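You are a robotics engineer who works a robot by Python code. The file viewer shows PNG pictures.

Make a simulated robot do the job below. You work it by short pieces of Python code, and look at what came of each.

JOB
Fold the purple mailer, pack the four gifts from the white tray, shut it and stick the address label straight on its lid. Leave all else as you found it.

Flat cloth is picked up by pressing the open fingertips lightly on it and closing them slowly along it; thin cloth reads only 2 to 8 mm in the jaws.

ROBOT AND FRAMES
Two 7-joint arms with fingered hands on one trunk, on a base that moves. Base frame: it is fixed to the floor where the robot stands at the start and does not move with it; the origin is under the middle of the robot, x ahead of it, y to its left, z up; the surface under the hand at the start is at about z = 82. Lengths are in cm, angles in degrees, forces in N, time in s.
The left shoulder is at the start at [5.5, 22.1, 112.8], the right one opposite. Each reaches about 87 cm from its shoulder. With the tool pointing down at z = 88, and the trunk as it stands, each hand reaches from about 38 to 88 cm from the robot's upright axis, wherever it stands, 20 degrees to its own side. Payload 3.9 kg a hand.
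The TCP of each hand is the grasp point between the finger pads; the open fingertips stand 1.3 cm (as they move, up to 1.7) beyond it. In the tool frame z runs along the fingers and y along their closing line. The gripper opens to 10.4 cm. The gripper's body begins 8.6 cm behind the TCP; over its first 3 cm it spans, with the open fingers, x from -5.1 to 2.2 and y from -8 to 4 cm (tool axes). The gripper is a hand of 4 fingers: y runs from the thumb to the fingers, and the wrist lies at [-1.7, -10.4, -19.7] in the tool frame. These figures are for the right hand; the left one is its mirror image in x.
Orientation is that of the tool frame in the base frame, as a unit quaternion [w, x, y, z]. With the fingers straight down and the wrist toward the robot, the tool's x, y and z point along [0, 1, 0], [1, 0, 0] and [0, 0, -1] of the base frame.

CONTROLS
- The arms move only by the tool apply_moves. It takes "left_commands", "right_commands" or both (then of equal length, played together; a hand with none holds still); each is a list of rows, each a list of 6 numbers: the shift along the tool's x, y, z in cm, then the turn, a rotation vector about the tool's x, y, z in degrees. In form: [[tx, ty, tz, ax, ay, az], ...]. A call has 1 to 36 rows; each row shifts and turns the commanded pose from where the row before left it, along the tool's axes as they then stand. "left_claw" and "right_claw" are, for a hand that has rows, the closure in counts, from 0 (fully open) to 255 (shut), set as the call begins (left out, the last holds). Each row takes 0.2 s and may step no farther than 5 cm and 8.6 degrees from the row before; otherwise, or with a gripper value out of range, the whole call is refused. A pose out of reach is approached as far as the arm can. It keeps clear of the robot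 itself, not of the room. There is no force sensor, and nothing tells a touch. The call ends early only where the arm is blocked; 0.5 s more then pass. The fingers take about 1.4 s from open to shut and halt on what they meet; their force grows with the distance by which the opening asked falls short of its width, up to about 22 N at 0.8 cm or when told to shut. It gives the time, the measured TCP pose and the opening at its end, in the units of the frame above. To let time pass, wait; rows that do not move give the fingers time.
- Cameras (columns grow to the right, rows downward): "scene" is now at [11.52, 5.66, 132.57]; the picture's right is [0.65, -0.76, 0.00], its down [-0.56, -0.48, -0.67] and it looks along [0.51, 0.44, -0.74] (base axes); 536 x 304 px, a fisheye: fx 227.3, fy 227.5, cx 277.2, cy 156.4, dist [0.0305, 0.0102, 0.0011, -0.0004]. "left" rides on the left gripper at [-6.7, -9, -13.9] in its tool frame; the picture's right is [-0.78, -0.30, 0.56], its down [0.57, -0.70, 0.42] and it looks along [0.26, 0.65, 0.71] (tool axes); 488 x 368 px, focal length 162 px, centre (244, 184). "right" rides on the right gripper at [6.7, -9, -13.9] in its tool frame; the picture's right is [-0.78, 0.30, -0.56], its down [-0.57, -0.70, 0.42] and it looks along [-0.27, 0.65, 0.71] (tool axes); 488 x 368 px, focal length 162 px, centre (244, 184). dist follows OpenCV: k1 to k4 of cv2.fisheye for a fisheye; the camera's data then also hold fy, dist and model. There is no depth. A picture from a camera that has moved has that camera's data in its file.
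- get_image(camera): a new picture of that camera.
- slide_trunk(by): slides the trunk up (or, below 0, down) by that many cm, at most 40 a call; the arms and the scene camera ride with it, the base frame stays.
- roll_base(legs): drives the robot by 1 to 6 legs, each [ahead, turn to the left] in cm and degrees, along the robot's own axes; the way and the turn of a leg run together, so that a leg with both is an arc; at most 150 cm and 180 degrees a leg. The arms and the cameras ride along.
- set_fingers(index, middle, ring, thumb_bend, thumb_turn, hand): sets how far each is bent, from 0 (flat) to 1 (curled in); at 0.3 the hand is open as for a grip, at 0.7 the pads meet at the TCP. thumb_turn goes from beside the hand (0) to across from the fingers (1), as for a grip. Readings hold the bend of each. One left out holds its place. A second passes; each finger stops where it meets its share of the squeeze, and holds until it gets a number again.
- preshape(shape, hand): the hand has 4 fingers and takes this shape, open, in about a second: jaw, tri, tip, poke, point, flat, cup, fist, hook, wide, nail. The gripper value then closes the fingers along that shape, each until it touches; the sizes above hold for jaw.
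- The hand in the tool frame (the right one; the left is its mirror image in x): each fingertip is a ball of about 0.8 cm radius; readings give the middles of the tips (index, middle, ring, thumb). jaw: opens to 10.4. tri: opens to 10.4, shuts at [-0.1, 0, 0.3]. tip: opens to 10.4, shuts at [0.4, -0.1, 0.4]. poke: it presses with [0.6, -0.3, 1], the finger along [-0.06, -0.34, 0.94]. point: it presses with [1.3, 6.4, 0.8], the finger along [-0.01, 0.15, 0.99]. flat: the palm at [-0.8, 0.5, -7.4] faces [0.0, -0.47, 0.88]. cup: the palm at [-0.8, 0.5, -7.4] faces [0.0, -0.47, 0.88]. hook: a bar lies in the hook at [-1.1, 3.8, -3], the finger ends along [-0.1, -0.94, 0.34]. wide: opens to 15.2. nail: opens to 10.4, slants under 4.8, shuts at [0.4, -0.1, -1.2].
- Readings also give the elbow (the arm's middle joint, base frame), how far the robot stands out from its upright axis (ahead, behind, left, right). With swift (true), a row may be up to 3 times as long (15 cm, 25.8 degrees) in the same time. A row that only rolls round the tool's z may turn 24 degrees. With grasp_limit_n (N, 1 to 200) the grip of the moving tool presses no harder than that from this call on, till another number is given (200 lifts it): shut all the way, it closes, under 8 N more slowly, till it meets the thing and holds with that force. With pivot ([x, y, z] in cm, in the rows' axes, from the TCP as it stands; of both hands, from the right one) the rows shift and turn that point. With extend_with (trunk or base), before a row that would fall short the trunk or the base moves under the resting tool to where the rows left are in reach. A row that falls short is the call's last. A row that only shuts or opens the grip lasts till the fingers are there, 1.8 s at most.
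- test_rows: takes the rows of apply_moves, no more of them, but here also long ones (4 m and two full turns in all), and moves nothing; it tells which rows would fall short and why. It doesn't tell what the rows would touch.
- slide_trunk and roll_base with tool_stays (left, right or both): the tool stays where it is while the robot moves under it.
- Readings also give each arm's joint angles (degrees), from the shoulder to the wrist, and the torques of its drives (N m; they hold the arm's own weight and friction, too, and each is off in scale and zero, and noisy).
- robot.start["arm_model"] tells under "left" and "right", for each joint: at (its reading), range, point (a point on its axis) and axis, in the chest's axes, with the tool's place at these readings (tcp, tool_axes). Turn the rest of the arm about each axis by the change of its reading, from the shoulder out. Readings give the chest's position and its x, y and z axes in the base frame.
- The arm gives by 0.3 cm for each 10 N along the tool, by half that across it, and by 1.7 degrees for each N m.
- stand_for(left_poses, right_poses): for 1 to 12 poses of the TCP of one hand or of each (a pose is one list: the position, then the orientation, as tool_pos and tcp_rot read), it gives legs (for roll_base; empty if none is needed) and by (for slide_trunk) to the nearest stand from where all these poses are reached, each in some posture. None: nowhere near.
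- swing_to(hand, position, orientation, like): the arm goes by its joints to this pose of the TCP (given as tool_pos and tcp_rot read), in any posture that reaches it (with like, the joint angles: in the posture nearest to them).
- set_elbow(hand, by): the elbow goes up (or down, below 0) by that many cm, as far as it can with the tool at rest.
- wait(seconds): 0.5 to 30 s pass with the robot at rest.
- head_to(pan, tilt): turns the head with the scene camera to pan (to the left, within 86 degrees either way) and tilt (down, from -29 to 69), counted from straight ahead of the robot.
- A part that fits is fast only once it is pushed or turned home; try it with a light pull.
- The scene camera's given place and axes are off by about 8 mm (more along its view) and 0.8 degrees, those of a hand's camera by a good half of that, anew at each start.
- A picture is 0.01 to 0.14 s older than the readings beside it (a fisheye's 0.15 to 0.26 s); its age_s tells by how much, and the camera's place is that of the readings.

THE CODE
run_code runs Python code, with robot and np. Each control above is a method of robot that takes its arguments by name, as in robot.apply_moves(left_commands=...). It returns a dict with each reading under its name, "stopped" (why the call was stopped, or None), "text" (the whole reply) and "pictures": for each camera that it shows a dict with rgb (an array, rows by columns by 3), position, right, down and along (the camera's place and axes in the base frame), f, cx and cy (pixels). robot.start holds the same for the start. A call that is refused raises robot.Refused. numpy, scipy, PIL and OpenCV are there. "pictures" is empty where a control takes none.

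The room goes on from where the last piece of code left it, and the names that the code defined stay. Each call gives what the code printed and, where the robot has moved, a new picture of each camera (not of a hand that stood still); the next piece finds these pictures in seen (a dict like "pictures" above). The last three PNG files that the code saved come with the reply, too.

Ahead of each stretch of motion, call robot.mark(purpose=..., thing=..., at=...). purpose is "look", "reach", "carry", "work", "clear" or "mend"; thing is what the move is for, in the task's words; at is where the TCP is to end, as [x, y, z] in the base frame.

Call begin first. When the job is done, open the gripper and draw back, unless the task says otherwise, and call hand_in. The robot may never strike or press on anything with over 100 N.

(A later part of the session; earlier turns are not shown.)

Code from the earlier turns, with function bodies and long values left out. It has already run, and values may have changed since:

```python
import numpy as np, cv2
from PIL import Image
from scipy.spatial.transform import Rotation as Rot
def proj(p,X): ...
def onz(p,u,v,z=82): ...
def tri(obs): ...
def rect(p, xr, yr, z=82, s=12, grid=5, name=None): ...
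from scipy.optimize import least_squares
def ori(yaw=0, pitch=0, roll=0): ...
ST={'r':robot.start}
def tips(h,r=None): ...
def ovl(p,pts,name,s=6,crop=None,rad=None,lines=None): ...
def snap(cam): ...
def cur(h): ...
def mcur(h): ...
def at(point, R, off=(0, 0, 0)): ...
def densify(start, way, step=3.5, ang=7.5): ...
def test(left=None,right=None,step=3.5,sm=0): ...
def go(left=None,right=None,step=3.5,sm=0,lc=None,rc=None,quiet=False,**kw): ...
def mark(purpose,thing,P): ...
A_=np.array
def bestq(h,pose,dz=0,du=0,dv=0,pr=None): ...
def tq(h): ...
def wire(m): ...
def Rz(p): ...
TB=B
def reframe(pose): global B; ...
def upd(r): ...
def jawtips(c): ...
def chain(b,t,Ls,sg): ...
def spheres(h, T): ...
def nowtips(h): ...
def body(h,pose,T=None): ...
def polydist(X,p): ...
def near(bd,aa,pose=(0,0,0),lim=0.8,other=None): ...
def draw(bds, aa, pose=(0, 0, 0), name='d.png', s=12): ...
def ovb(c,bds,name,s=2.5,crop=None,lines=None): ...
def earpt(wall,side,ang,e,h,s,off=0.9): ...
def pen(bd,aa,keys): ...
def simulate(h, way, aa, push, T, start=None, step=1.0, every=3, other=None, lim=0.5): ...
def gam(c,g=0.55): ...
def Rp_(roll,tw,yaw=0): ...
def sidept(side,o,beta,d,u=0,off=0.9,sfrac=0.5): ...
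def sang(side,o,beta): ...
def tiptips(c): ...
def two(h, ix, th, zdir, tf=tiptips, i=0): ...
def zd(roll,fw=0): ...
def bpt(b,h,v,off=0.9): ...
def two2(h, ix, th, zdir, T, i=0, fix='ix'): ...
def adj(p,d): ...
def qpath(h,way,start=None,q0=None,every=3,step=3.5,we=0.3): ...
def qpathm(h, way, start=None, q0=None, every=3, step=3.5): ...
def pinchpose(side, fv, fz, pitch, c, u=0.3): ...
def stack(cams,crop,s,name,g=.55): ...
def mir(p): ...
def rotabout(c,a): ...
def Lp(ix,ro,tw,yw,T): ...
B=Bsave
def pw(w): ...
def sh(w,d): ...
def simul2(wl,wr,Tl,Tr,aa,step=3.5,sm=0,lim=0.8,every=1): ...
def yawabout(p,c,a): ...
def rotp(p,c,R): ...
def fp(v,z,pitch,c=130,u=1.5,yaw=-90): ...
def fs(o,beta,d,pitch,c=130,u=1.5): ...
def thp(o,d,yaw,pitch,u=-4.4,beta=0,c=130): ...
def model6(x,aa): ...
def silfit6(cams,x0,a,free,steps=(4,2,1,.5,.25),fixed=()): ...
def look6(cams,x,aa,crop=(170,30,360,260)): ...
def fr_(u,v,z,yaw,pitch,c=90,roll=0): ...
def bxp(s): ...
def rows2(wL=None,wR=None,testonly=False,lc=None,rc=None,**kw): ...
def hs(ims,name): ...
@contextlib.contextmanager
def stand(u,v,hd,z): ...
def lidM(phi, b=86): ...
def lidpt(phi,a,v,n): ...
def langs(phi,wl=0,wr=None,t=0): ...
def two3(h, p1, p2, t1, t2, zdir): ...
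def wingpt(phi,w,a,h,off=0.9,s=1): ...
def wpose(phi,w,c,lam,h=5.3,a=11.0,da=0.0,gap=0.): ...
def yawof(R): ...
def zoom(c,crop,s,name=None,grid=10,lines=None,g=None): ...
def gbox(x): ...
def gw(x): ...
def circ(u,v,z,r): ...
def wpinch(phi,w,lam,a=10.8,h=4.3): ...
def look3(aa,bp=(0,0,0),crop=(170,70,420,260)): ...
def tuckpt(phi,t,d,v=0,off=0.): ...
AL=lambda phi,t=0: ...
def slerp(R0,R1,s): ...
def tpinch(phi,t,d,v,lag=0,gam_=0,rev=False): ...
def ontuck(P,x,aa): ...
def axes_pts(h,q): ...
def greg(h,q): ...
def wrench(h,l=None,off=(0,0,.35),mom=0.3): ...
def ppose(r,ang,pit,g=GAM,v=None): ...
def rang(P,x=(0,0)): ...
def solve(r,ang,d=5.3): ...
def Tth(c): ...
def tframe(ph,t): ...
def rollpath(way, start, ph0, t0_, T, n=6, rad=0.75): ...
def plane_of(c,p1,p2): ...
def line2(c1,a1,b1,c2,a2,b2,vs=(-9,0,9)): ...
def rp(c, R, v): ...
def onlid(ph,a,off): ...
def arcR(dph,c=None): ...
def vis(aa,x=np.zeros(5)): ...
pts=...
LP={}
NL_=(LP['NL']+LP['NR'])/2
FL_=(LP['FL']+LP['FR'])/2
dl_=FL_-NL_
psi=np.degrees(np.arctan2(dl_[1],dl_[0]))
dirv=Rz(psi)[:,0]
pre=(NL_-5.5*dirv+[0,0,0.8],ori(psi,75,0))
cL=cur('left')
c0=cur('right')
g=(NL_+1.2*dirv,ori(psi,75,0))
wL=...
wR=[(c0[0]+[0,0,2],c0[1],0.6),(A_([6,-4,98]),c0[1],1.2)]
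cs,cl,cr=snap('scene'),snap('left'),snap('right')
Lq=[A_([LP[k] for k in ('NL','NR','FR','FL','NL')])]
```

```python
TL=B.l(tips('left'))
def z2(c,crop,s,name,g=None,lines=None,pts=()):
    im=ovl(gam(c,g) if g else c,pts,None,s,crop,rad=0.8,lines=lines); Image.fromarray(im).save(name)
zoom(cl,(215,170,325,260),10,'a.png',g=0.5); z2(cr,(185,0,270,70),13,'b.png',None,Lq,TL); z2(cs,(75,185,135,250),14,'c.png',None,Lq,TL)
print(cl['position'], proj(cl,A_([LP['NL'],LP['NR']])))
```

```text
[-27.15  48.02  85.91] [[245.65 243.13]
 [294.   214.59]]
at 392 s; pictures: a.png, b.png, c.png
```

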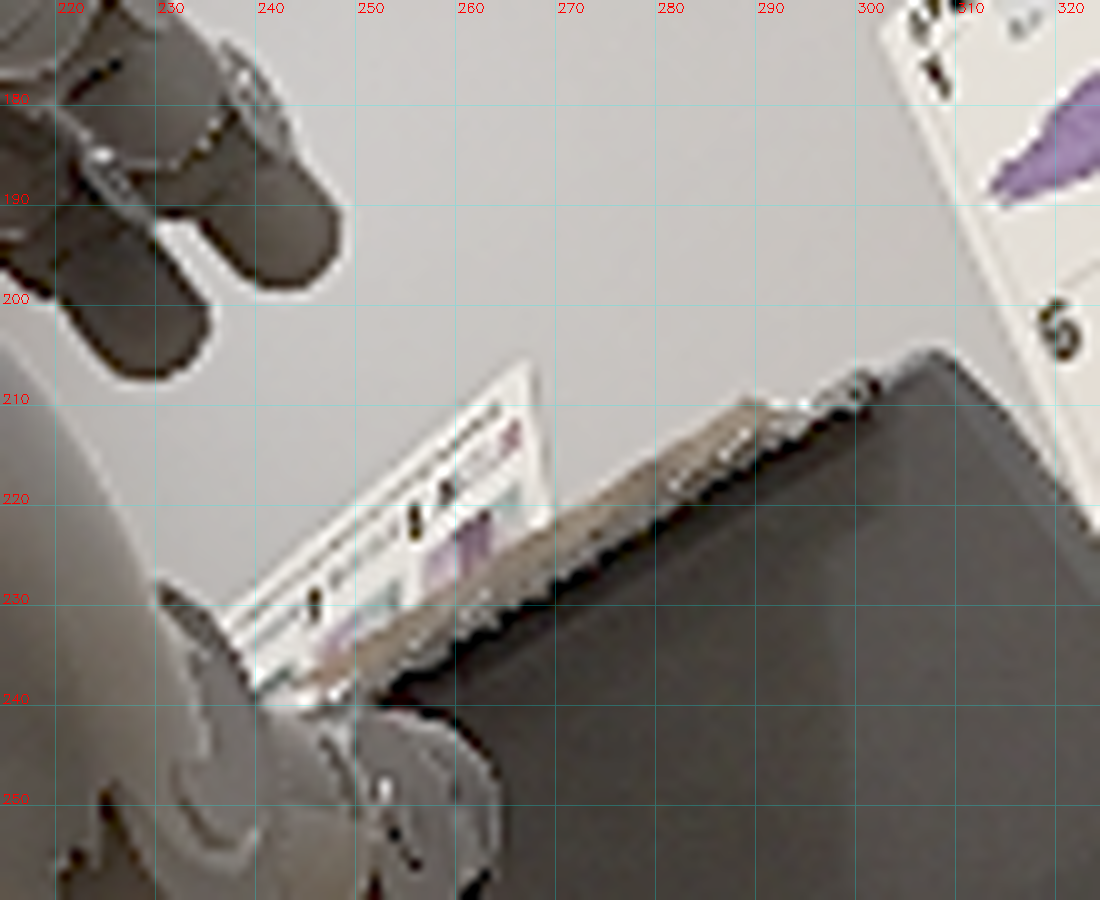

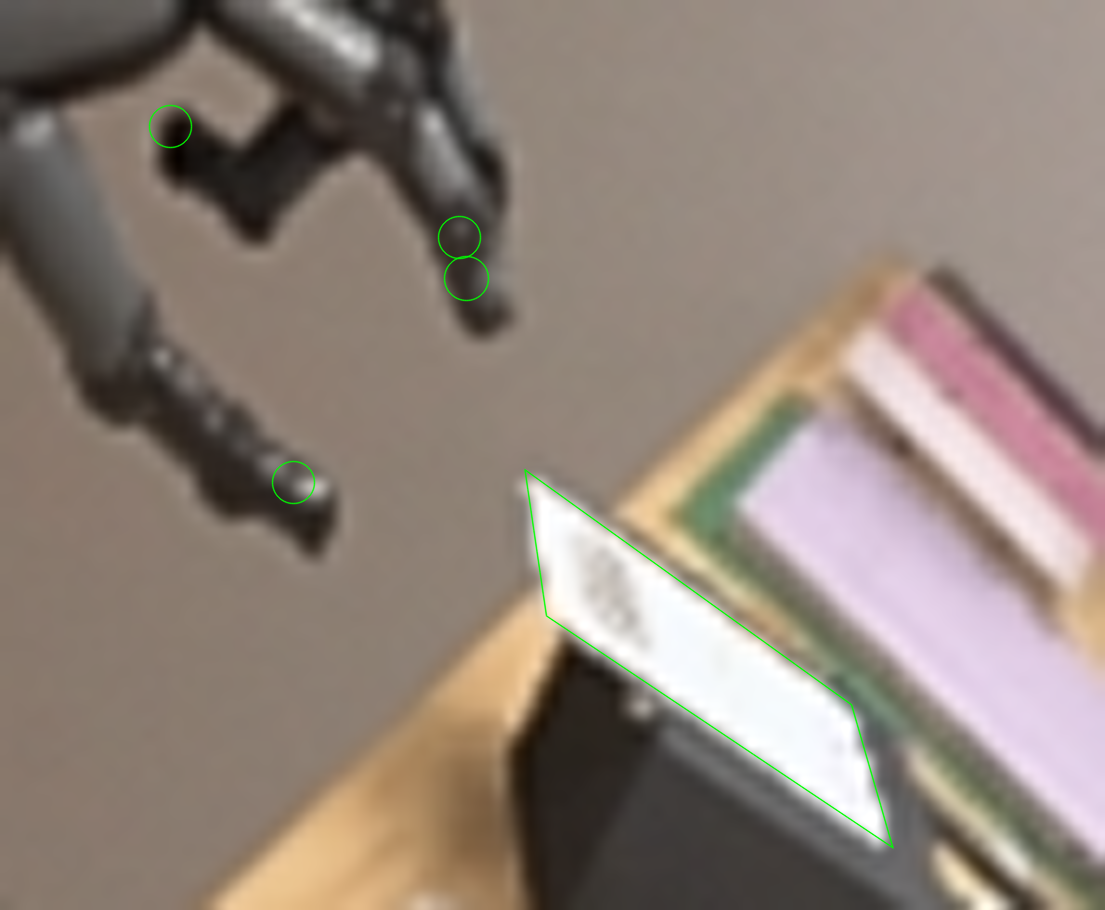

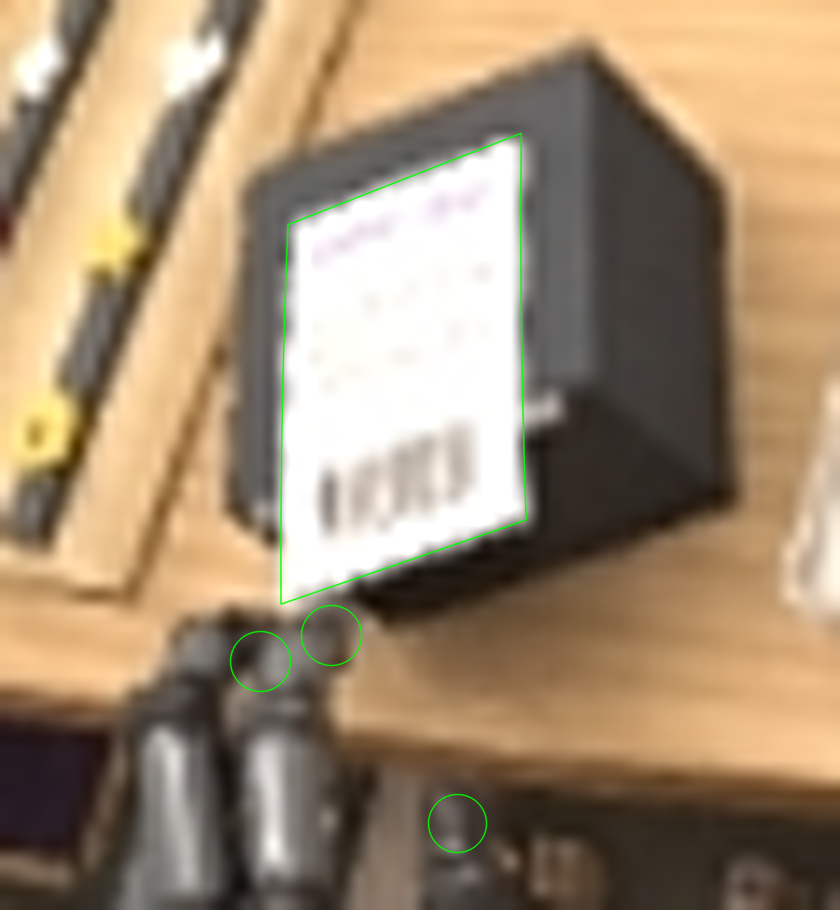

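```python
print('left cam tips',proj(cl,TL).round(1)); print('right cam tips',proj(cr,TL).round(1)); print('scene',proj(cs,TL).round(1))
dR=A_([1.3,2.7]); dL=A_([242.5,192.8])-proj(cl,TL[0]); dL2=A_([229,201.5])-proj(cl,TL[1]); print(dL,dL2)
LP2={}
for k,l in (('NL',(241.5,239.5)),('NR',(289.5,209.3)),('FR',None),('FL',None)):
    a=pts[k][0]; b=proj(cr,LP[k])-dR
    X,e=tri([(cs,*a),(cr,*b)]); print(k,'s+r',X.round(2),np.round(e,2)); LP2[k]=X
    if l is not None:
        for d in ((0,0),(dL+dL2)/2):
            X,e=tri([(cs,*a),(cl,*(A_(l)-d))]); print('    s+l',X.round(2),np.round(e,2))
```

```text
left cam tips [[245.4 194.4]
 [231.4 204.1]
 [183.3 231.7]
 [257.6 253.4]]
right cam tips [[220.4  20.9]
 [219.8  17.8]
 [197.6   9.2]
 [207.1  36.6]]
scene [[ 98.2 229.9]
 [ 93.1 231.8]
 [ 93.5 254.7]
 [107.2 243.3]]
[-2.87 -1.55] [-2.39 -2.56]
NL s+r [-11.92  64.62  89.99] [0.23 0.23]
    s+l [-11.76  65.2   89.8 ] [0.22 0.22]
    s+l [-11.54  65.37  89.49] [0.06 0.06]
NR s+r [-9.13 57.58 89.84] [0.25 0.25]
    s+l [-8.91 58.06 89.77] [0.2 0.2]
    s+l [-8.74 58.15 89.49] [0.05 0.05]
FR s+r [ 1.51 61.59 90.2 ] [0.33 0.33]
FL s+r [-1.34 68.77 90.25] [0.39 0.39]
at 392 s; pictures: none, as the robot has not moved
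```

```python
NL_=A_([-10.14,61.76,89.45]); psi=21.5; dirv=Rz(psi)[:,0]
Rg=ori(psi,75,0); g=at(NL_+1.3*dirv+[0.08,-0.12,-0.1],Rg,(0,-0.1,0.3))
mark('reach','address label',g[0])
go(left=[(g[0]-2*dirv,Rg,2.0),g+(1.0,)],lc=130)
cl=snap('left'); cr=snap('right'); cs=snap('scene'); TL=B.l(tips('left'))
rows2([g]*5,lc=255,grasp_limit_n=12); print(ST['r']['left_fingertips'],tq('left'))
cs,cl,cr=snap('scene'),snap('left'),snap('right'); TL=B.l(tips('left'))
zoom(cl,(200,150,350,290),7,'a.png',g=0.6); z2(cr,(190,0,275,70),13,'b.png',None,None,[]); z2(cs,(75,185,135,250),14,'c.png',None,Lq,TL)
```

```text
left tcp(B) [-8.97 62.15 89.75] err [0.12 0.13 0.23] 0.2 w 5.08 q [-22  58 -30  81  79  76 -16] bend [0.51, 0.5, 0.95, 0.51, 1.0]
   tips(B) [[-7.41, 61.63, 92.81], [-8.24, 63.6, 92.83], [-15.09, 62.96, 90.43], [-9.55, 61.91, 86.45]]
t 393.1 chest [5.06, 2.6, 129.53]
left tcp(B) [-8.93 62.17 89.8 ] err [0.16 0.15 0.28] 0.4 w 0.0 q [-22  58 -30  80  79  76 -16] bend [0.7, 0.71, 1.0, 0.71, 1.0]
   tips(B) [[-8.11, 61.72, 90.32], [-8.9, 63.4, 90.25], [-15.8, 62.72, 90.72], [-8.94, 62.2, 89.08]]
t 396.0 chest [5.06, 2.58, 129.54]
[[-0.71, 0.66, 0.45], [1.14, 0.56, 0.35], [3.0, -0.72, -6.23], [0.03, -0.69, 0.19]] [ 0.15 10.95  3.99  1.54 -0.64  0.66 -0.04]
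at 396 s; pictures: scene, left, a.png, b.png, c.png
```

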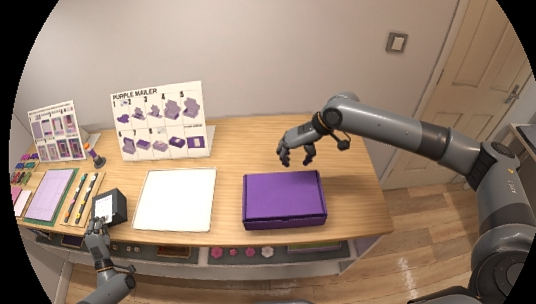

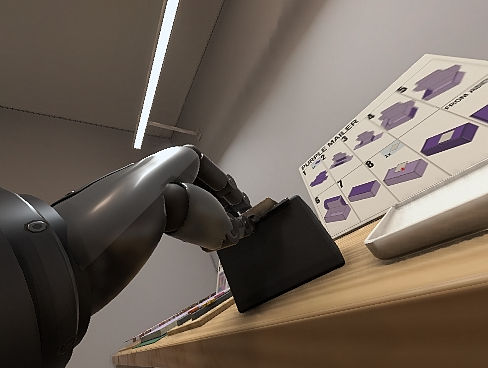

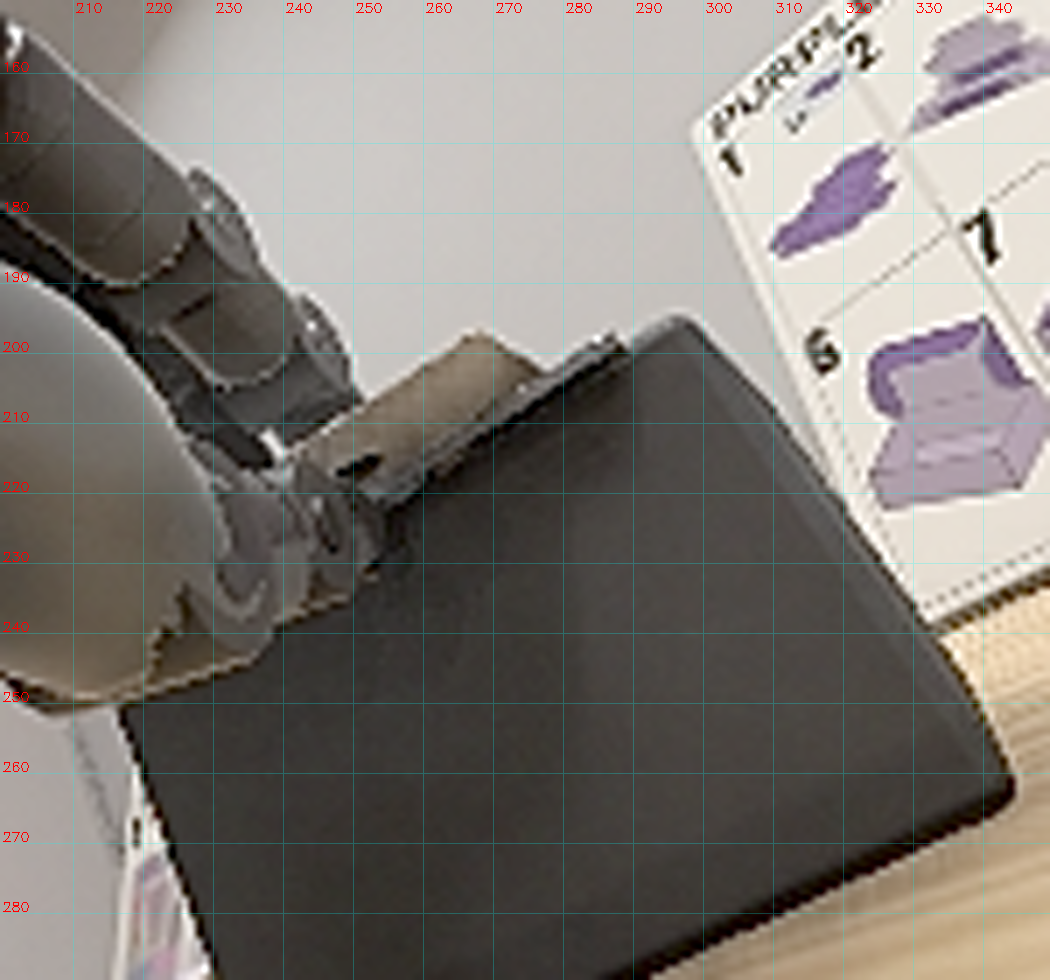

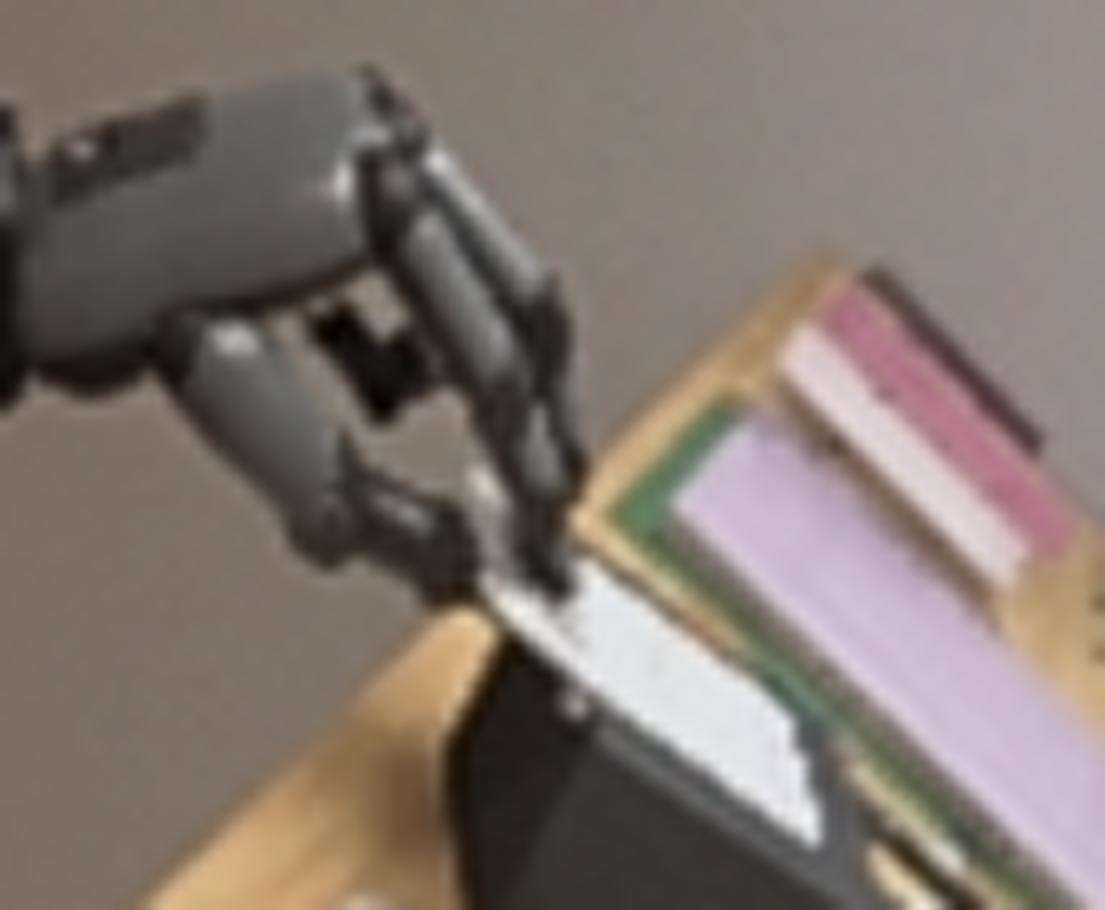

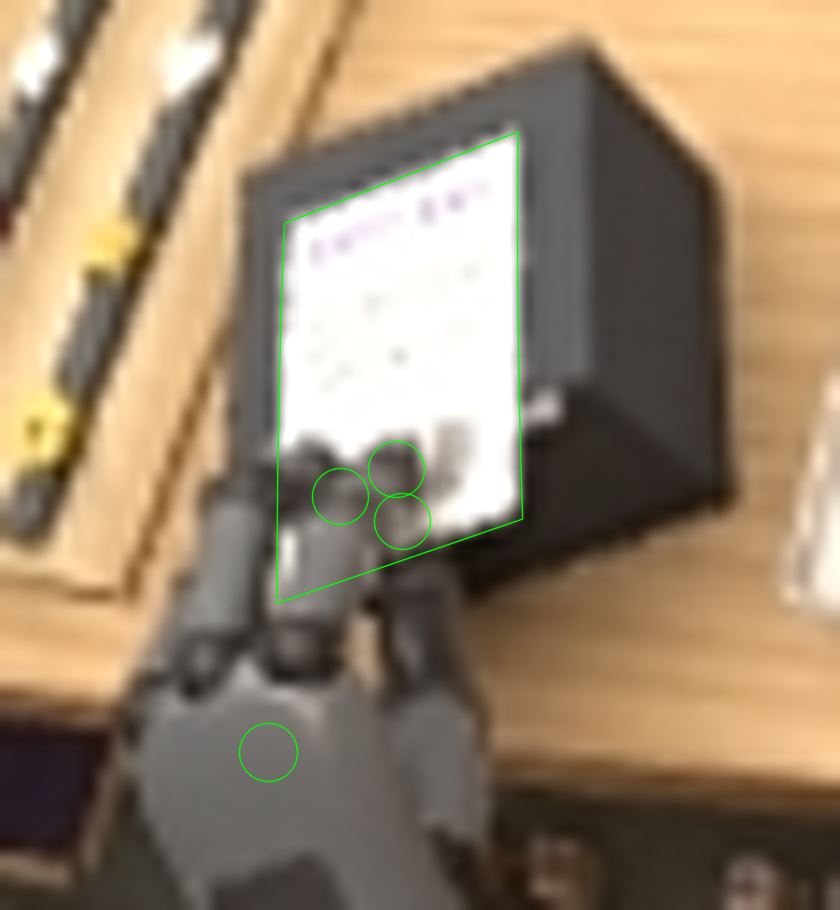

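```python
PP=(0,0,0.33)
p0_=cur('left')[0]+cur('left')[1]@A_(PP)
w=[at(p0_+0.35*dirv+[0,0,2.5],ori(psi,68,0),PP)]
mark('carry','address label',w[-1][0])
go(left=w,step=0.6); print(ST['r']['left_fingertips'],tq('left'))
cs,cl,cr=snap('scene'),snap('left'),snap('right'); TL=B.l(tips('left'))
zoom(cl,(200,150,350,290),7,'a.png',g=0.6); z2(cr,(190,0,275,70),13,'b.png',None,None,[]); z2(cs,(75,185,135,250),14,'c.png',None,Lq,TL)
```

```text
left tcp(B) [-8.83 62.37 92.32] err [-0.07  0.22  0.26] 0.3 w 0.0 q [-30  66 -23  94  88  67 -21] bend [0.7, 0.71, 1.0, 0.71, 1.0]
   tips(B) [[-8.11, 61.88, 92.66], [-8.82, 63.57, 92.63], [-15.59, 62.98, 94.27], [-8.92, 62.37, 91.61]]
t 397.4 chest [5.02, 2.55, 129.54]
[[-0.72, 0.5, 0.33], [1.12, 0.45, 0.3], [3.03, -0.5, -6.36], [0.03, -0.69, 0.19]] [ 1.28 12.52  6.19  1.79 -0.94  1.06  0.02]
at 397 s; pictures: scene, left, a.png, b.png, c.png
```

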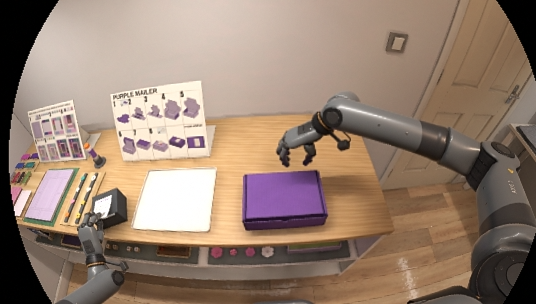

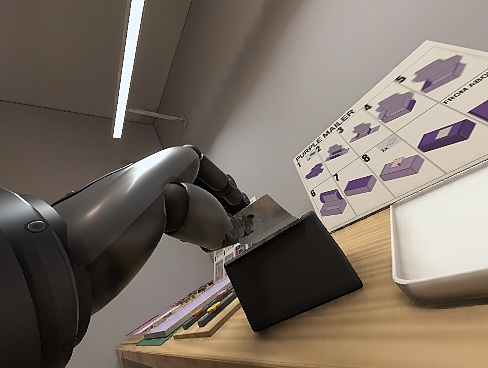

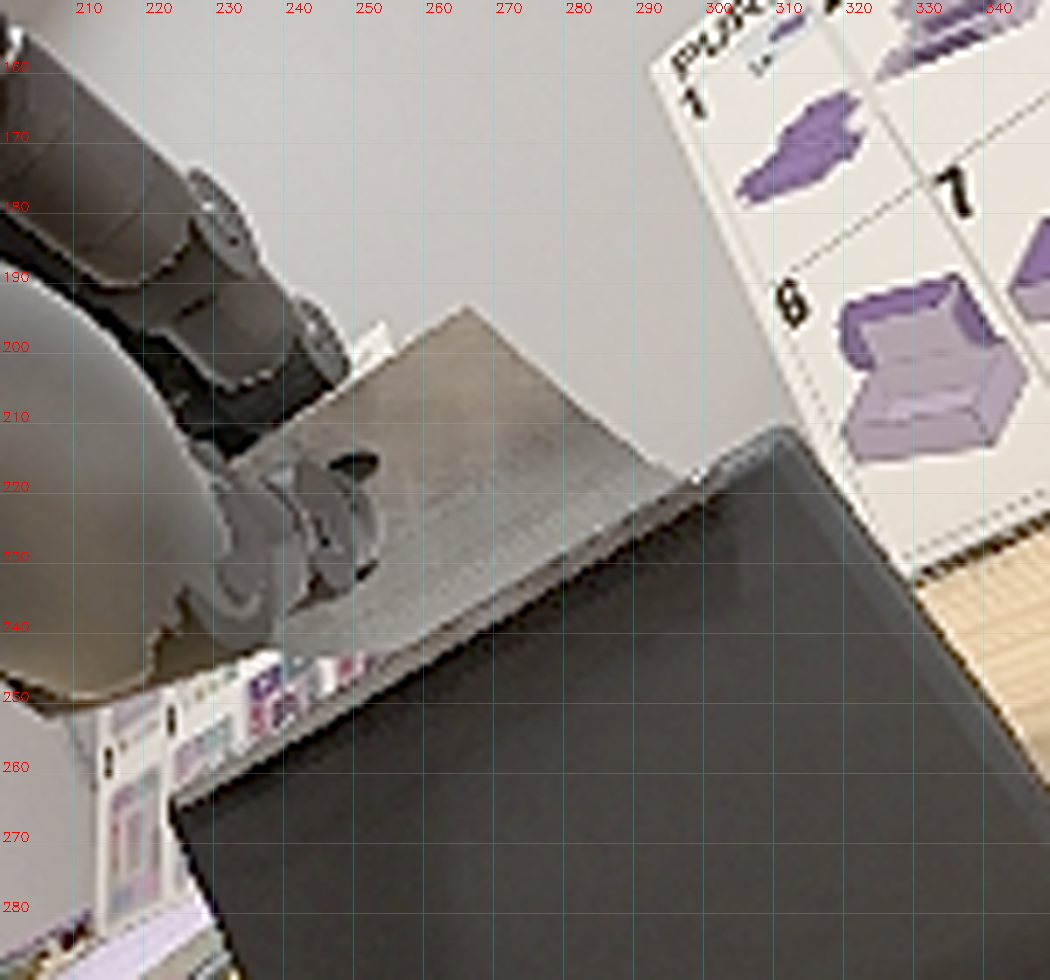

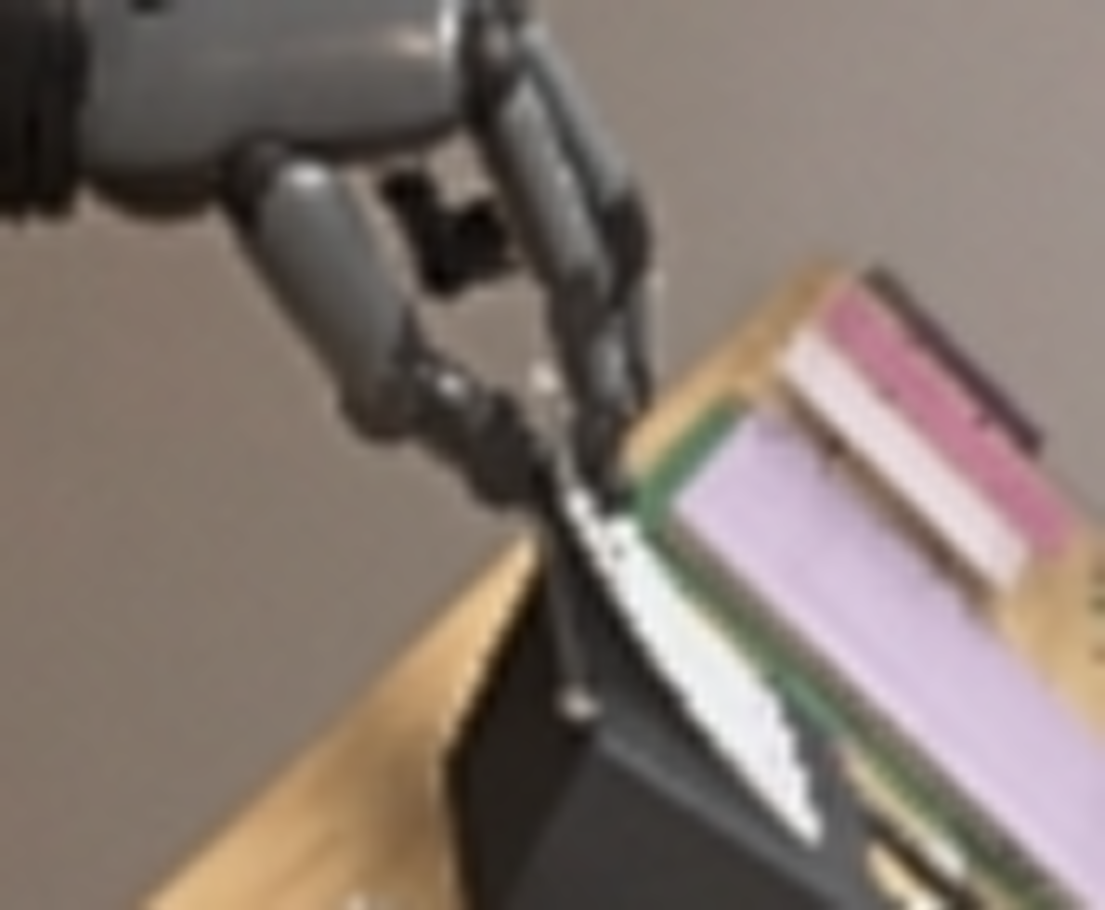

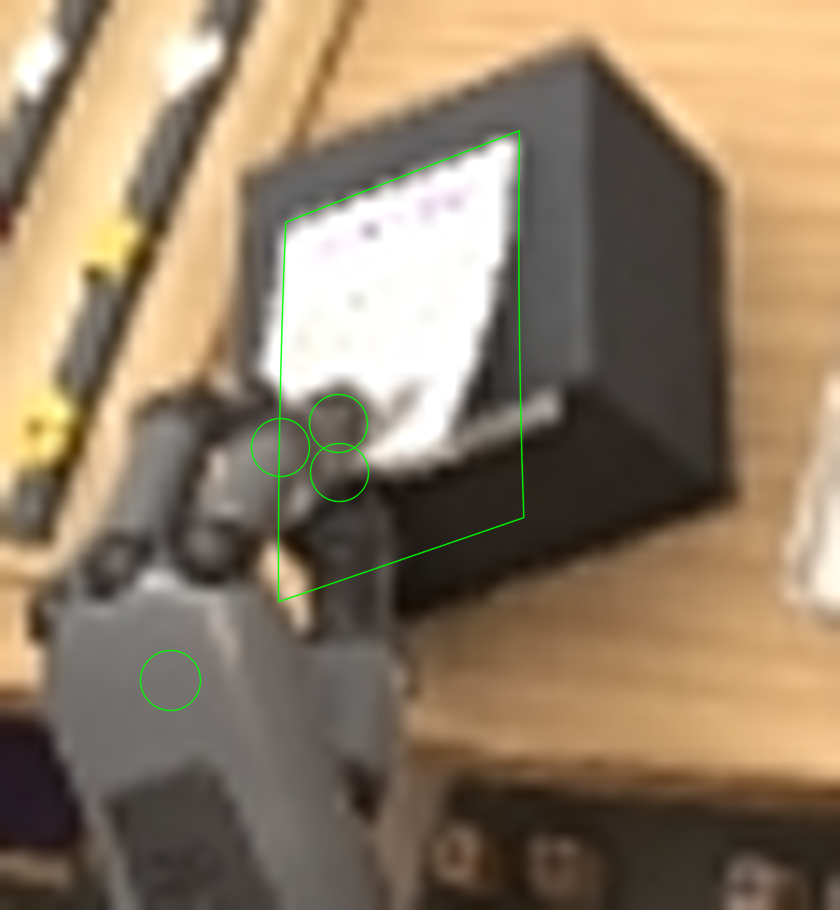

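```python
w=[at(p0_+1.1*dirv+[0,0,4.8],ori(psi,66,0),PP)+(0.8,),at(p0_+1.3*dirv+[0,0,8.5],ori(psi,68,0),PP)+(1.2,)]
mark('carry','address label',w[-1][0])
go(left=w); print(ST['r']['left_fingertips'],tq('left'))
cs,cl,cr=snap('scene'),snap('left'),snap('right'); TL=B.l(tips('left'))
zoom(cl,(200,150,350,310),6,'a.png',g=0.6); z2(cr,(200,0,285,70),13,'b.png',None,None,[]); z2(cs,(65,175,135,245),14,'c.png',None,Lq,TL)
```

```text
left tcp(B) [-7.83 62.61 98.31] err [0.04 0.11 0.25] 0.5 w 0.0 q [-38  75 -14 104  96  66 -24] bend [0.7, 0.71, 1.0, 0.71, 1.0]
   tips(B) [[-7.11, 62.12, 98.65], [-7.82, 63.82, 98.61], [-14.59, 63.24, 100.26], [-7.92, 62.61, 97.6]]
t 399.4 chest [5.0, 2.58, 129.77]
[[-0.72, 0.5, 0.33], [1.12, 0.45, 0.3], [3.03, -0.5, -6.36], [0.03, -0.69, 0.19]] [ 1.97 10.85  6.02  1.41 -0.99  1.06  0.06]
at 399 s; pictures: scene, left, a.png, b.png, c.png
```

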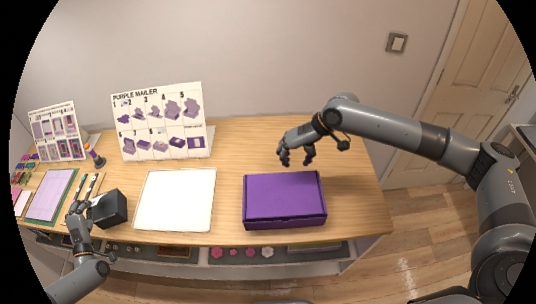

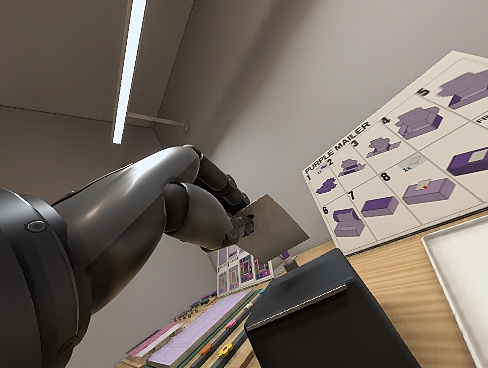

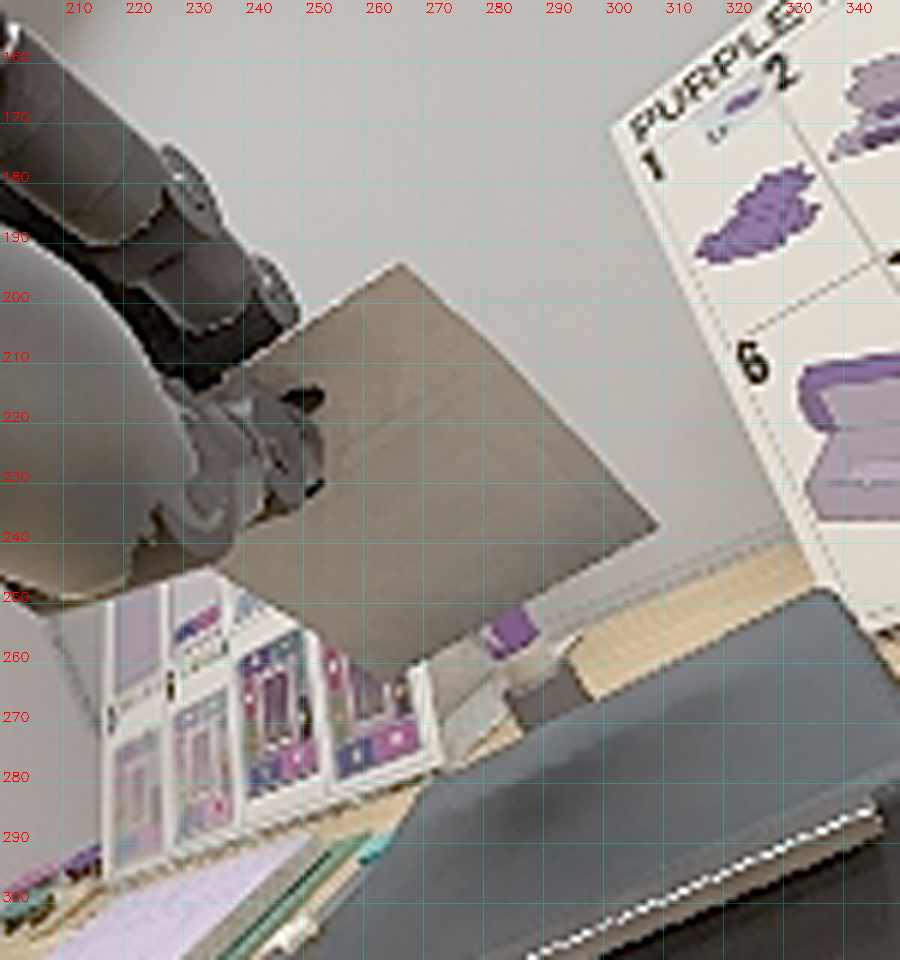

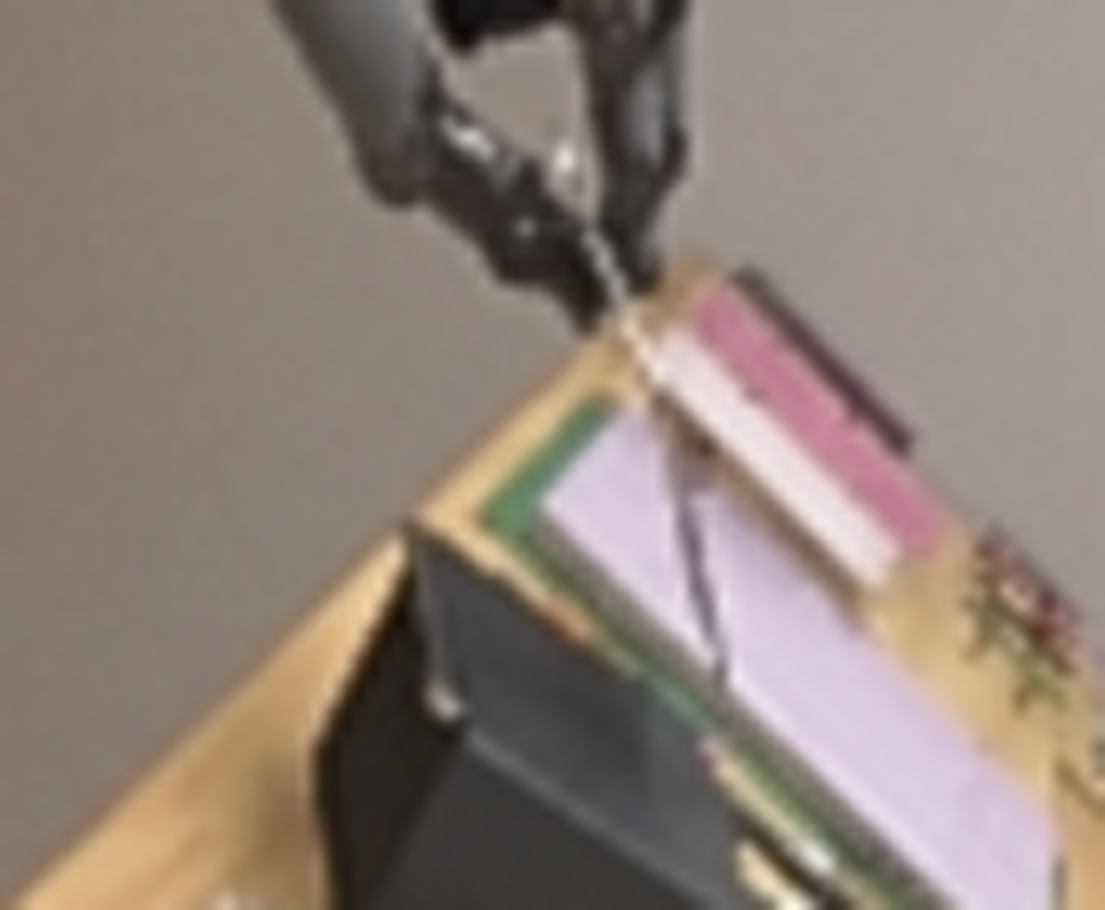

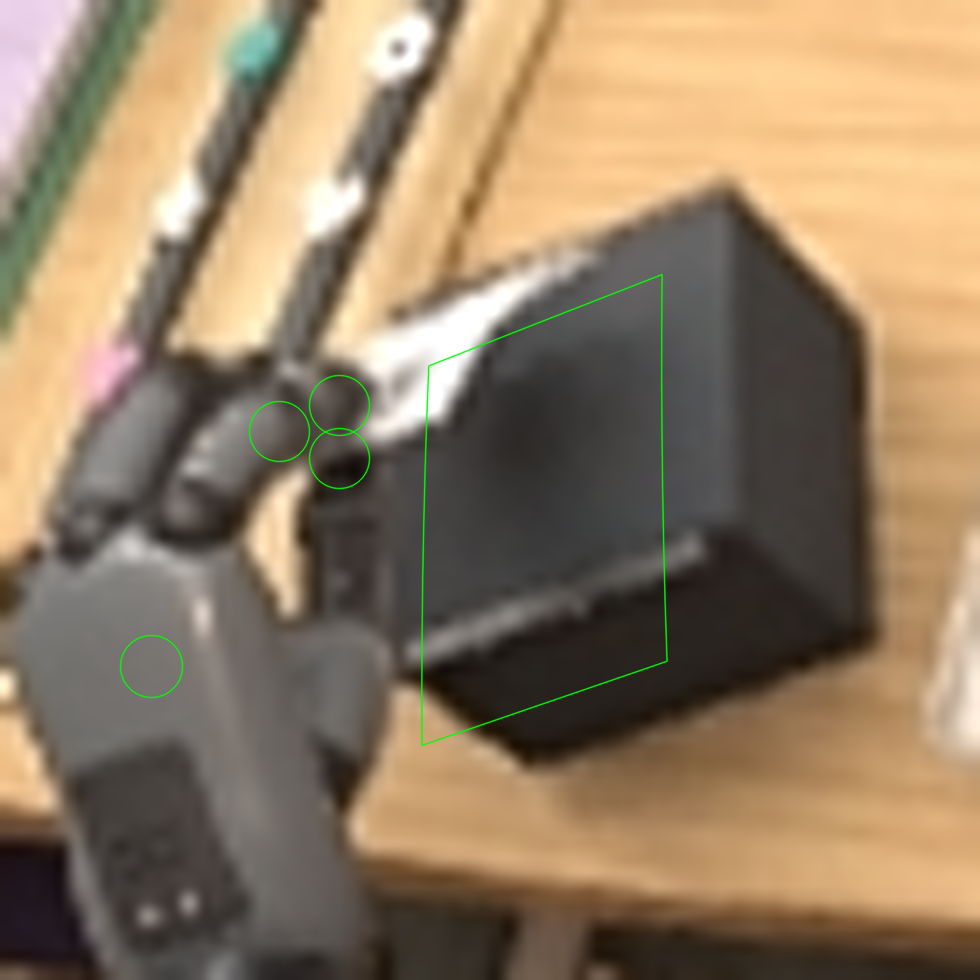

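```python
LL,LW=11.6,7.7
def labpts(x,S,V):
    # x: pinch at s0,v0 on the label; yaw, tilt, roll in the tool's axes; curvature
    s0,v0,yaw,tilt,roll,k=x; out=[]
    for s,v in zip(S,V):
        ss=np.linspace(s0,s,30); th=np.radians(tilt+k*np.clip((ss-s0)/(LL-s0),0,1)*(2-np.clip((ss-s0)/(LL-s0),0,1))); ds=(s-s0)/30
        out.append([v-v0,-np.sin(th).sum()*ds,np.cos(th).sum()*ds])
    Rl=Rot.from_euler('yz',[yaw,roll],degrees=True).as_matrix()
    return A_(out)@Rl.T+[0.0,-0.1,0.3]
def labw(x,pose,S,V): return labpts(x,S,V)@pose[1].T+pose[0]
def laboutline(x,pose):
    S=list(np.linspace(0,LL,9))+list(np.linspace(LL,0,9))+[0]; V=[LW/2]*9+[-LW/2]*9+[LW/2]; return labw(x,pose,S,V)
dLb=A_([-2.6,-2.0]); m=mcur('left')
obs=[(cl,(0,-LW/2),A_([266.3,193.2])-dLb,1),(cl,(LL,-LW/2),A_([309.3,236.8])-dLb,1),(cl,(LL,LW/2),A_([263.5,264])-dLb,1),(cs,(LL,-LW/2),A_([107.7,192.8]),1.5),(cr,(LL,-LW/2),A_([255.5,53.5])-dR,0.5)]
def res(x): return np.r_[np.concatenate([w*(proj(c,labw(x,m,[sv[0]],[sv[1]])[0])-uv) for c,sv,uv,w in obs]),(x[0]-1.3)/0.3,x[1]/0.4,x[5]/20]
r=least_squares(res,[1.3,0,0,5,0,8]); xl=r.x; print(xl.round(2),r.fun.round(1)); print(labw(xl,m,[0,0,LL,LL],[LW/2,-LW/2,-LW/2,LW/2]).round(2))
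x6,af=silfit6([cs,cr],A_([-0.1,0,-0.5,0,0]),dict(AL(0,88),f=85.5,b=87,lid=93),['f','b'],fixed=(3,4))
Lo=[laboutline(xl,m)]
ovl(gam(cl,.6),[],'a.png',6,(200,150,350,310),lines=Lo)
mm=model6(x6,af); Lb=wire({k:mm[k] for k in ('f','lid','sR','sL')})
ovl(gam(cs,.7),[],'b.png',10,(232,160,338,238),lines=Lb); ovl(gam(cr,.7),[],'c.png',4,(25,100,275,320),lines=Lb)
```

```text
[ 1.91 -0.01  0.74  0.07 -0.99 19.41] [-0.2  0.1  0.9  0.6 -0.1  0.  -1.2 -1.5  0.9  1.9  2.  -0.   1. ]
[[-10.7   65.61  98.79]
 [ -7.79  58.48  98.86]
 [  1.16  62.07  92.58]
 [ -1.75  69.2   92.51]]
pose [ 0.09  0.   -0.2   0.    0.  ] {'f': 84.0, 'b': 87.5} 633
at 399 s; pictures: a.png, b.png, c.png
```

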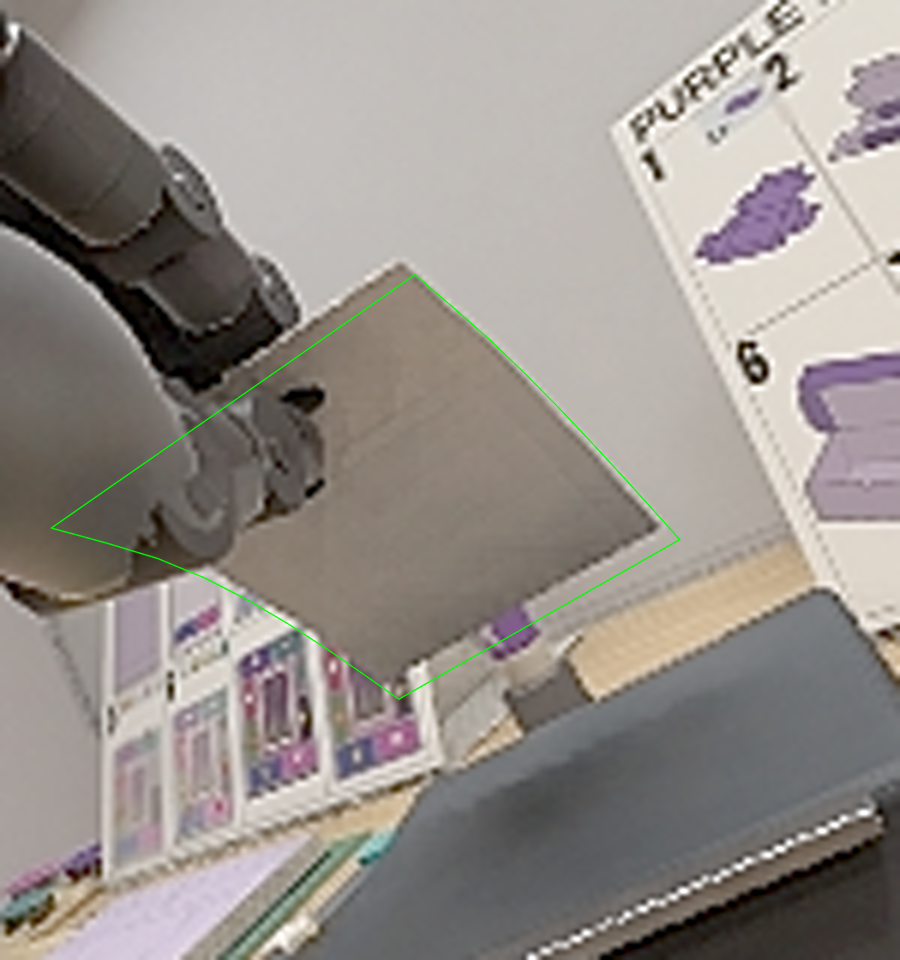

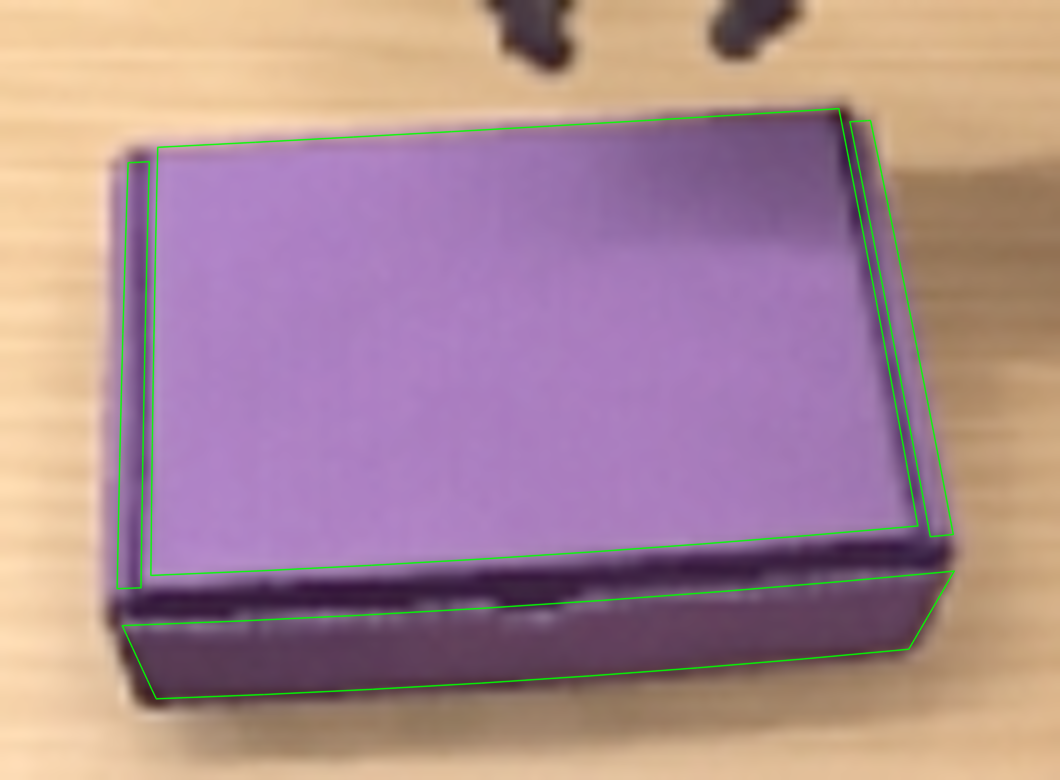

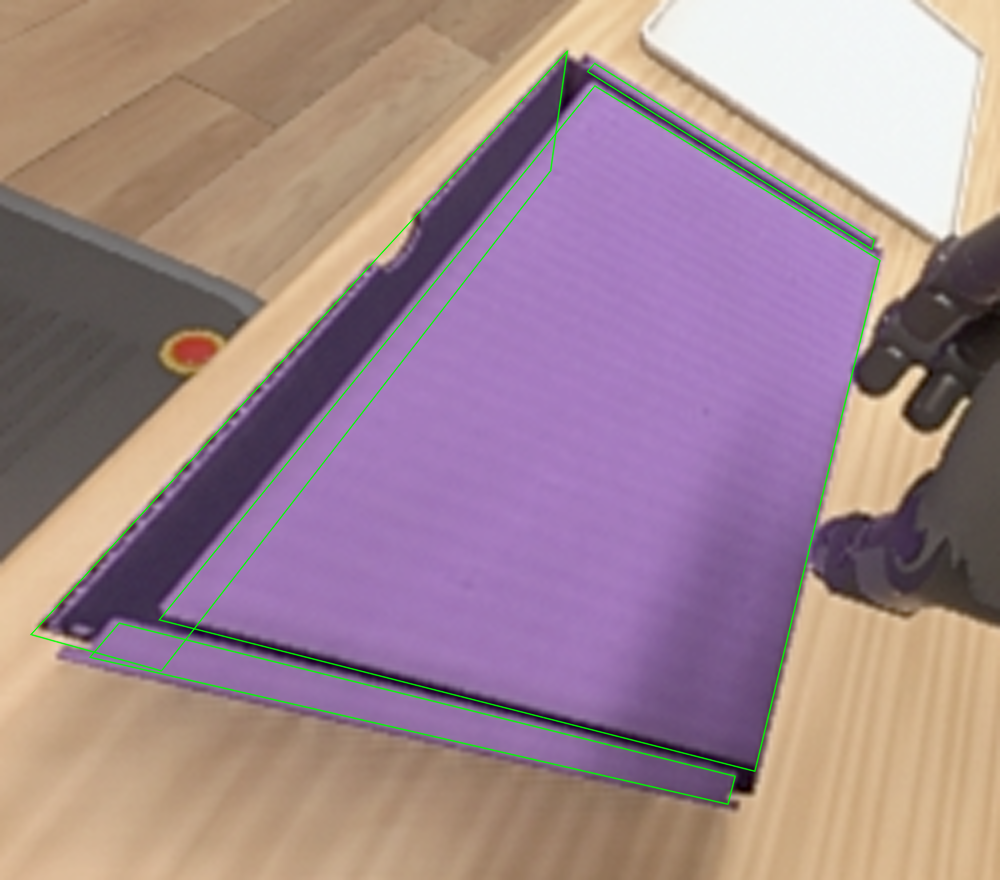

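```python
reframe((0.05,0.05,-0.2)); x6=np.zeros(5)
VL=-1.3; Rh=ori(-0.7,68,0)
fm=labpts(xl,[LL],[0])[0]
hov=at([6.3,VL,92.2],Rh,fm); hov=adj(hov,A_([0.1,-0.12,-0.25])); print(hov[0])
cL=cur('left')
wL=[(A_([-7,50,99]),slerp(cL[1],Rh,0.25),3.5),(A_([-3.5,25,98.8]),slerp(cL[1],Rh,0.7),4),(A_([-2,5,98.3]),Rh,3.5),hov+(2,)]
qpathm('left',wL,every=3); test(left=wL,sm=2)
br=body('right',mcur('right'))
print([near(body('left',p),AL(0,88),lim=3,other=br) for p in densify(cL,wL)[-4:]])
fin=at([6.3-9.3,VL,92.6],ori(-0.7,66,0),PP); print(near(body('left',fin),dict(AL(0,88),f=85),lim=3)); 
for z,p in ((92.2,64),(91.8,60),(91.5,55)): print(z,p,near(body('left',at([6.3-9.5,VL,z],ori(0,p,0),PP)),dict(AL(0,88),f=85),lim=3))
test(left=wL+[fin])
```

```text
[-1.75 -1.41 97.67]
   0 [-38  74 -15 109  96  67 -28] 0.0
   3 [-38  73 -18 120  94  68 -39] 0.0
   6 [-31  65 -26 128  91  65 -52] 0.0
   9 [-23  55 -36 130  88  61 -64] 0.0
   12 [-15  43 -46 128  86  59 -75] 0.0
   15 [ -8  30 -54 122  84  58 -83] 0.0
   18 [ -4  20 -59 114  82  59 -86] 0.0
   20 [ -2  15 -61 109  81  60 -87] 0.0
21 rows: every row is in reach
left fingertips at the last pose, as now bent (base frame): [[50.4, 18.3, 98.2], [49.6, 19.9, 98.2], [42.8, 18.9, 99.8], [49.6, 18.6, 97.2]]
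[{}, {}, {}, {}]
{'f': (0.7, 'th1'), 'lid': (0.7, 'th2'), 't': (0.8, 'th2')}
92.2 64 {'f': (0.5, 'th1'), 'lid': (0.4, 'th2'), 't': (0.5, 'th2')}
91.8 60 {'f': (0.5, 'th1'), 'lid': (0.2, 'th2'), 't': (0.4, 'th2')}
91.5 55 {'f': (0.7, 'th2'), 'lid': (0.1, 'th2'), 't': (0.3, 'th2')}
23 rows: every row is in reach
left fingertips at the last pose, as now bent (base frame): [[49.0, 17.7, 93.3], [48.1, 19.3, 93.3], [41.4, 18.4, 95.1], [48.1, 18.1, 92.3]]
at 399 s; pictures: scene
```

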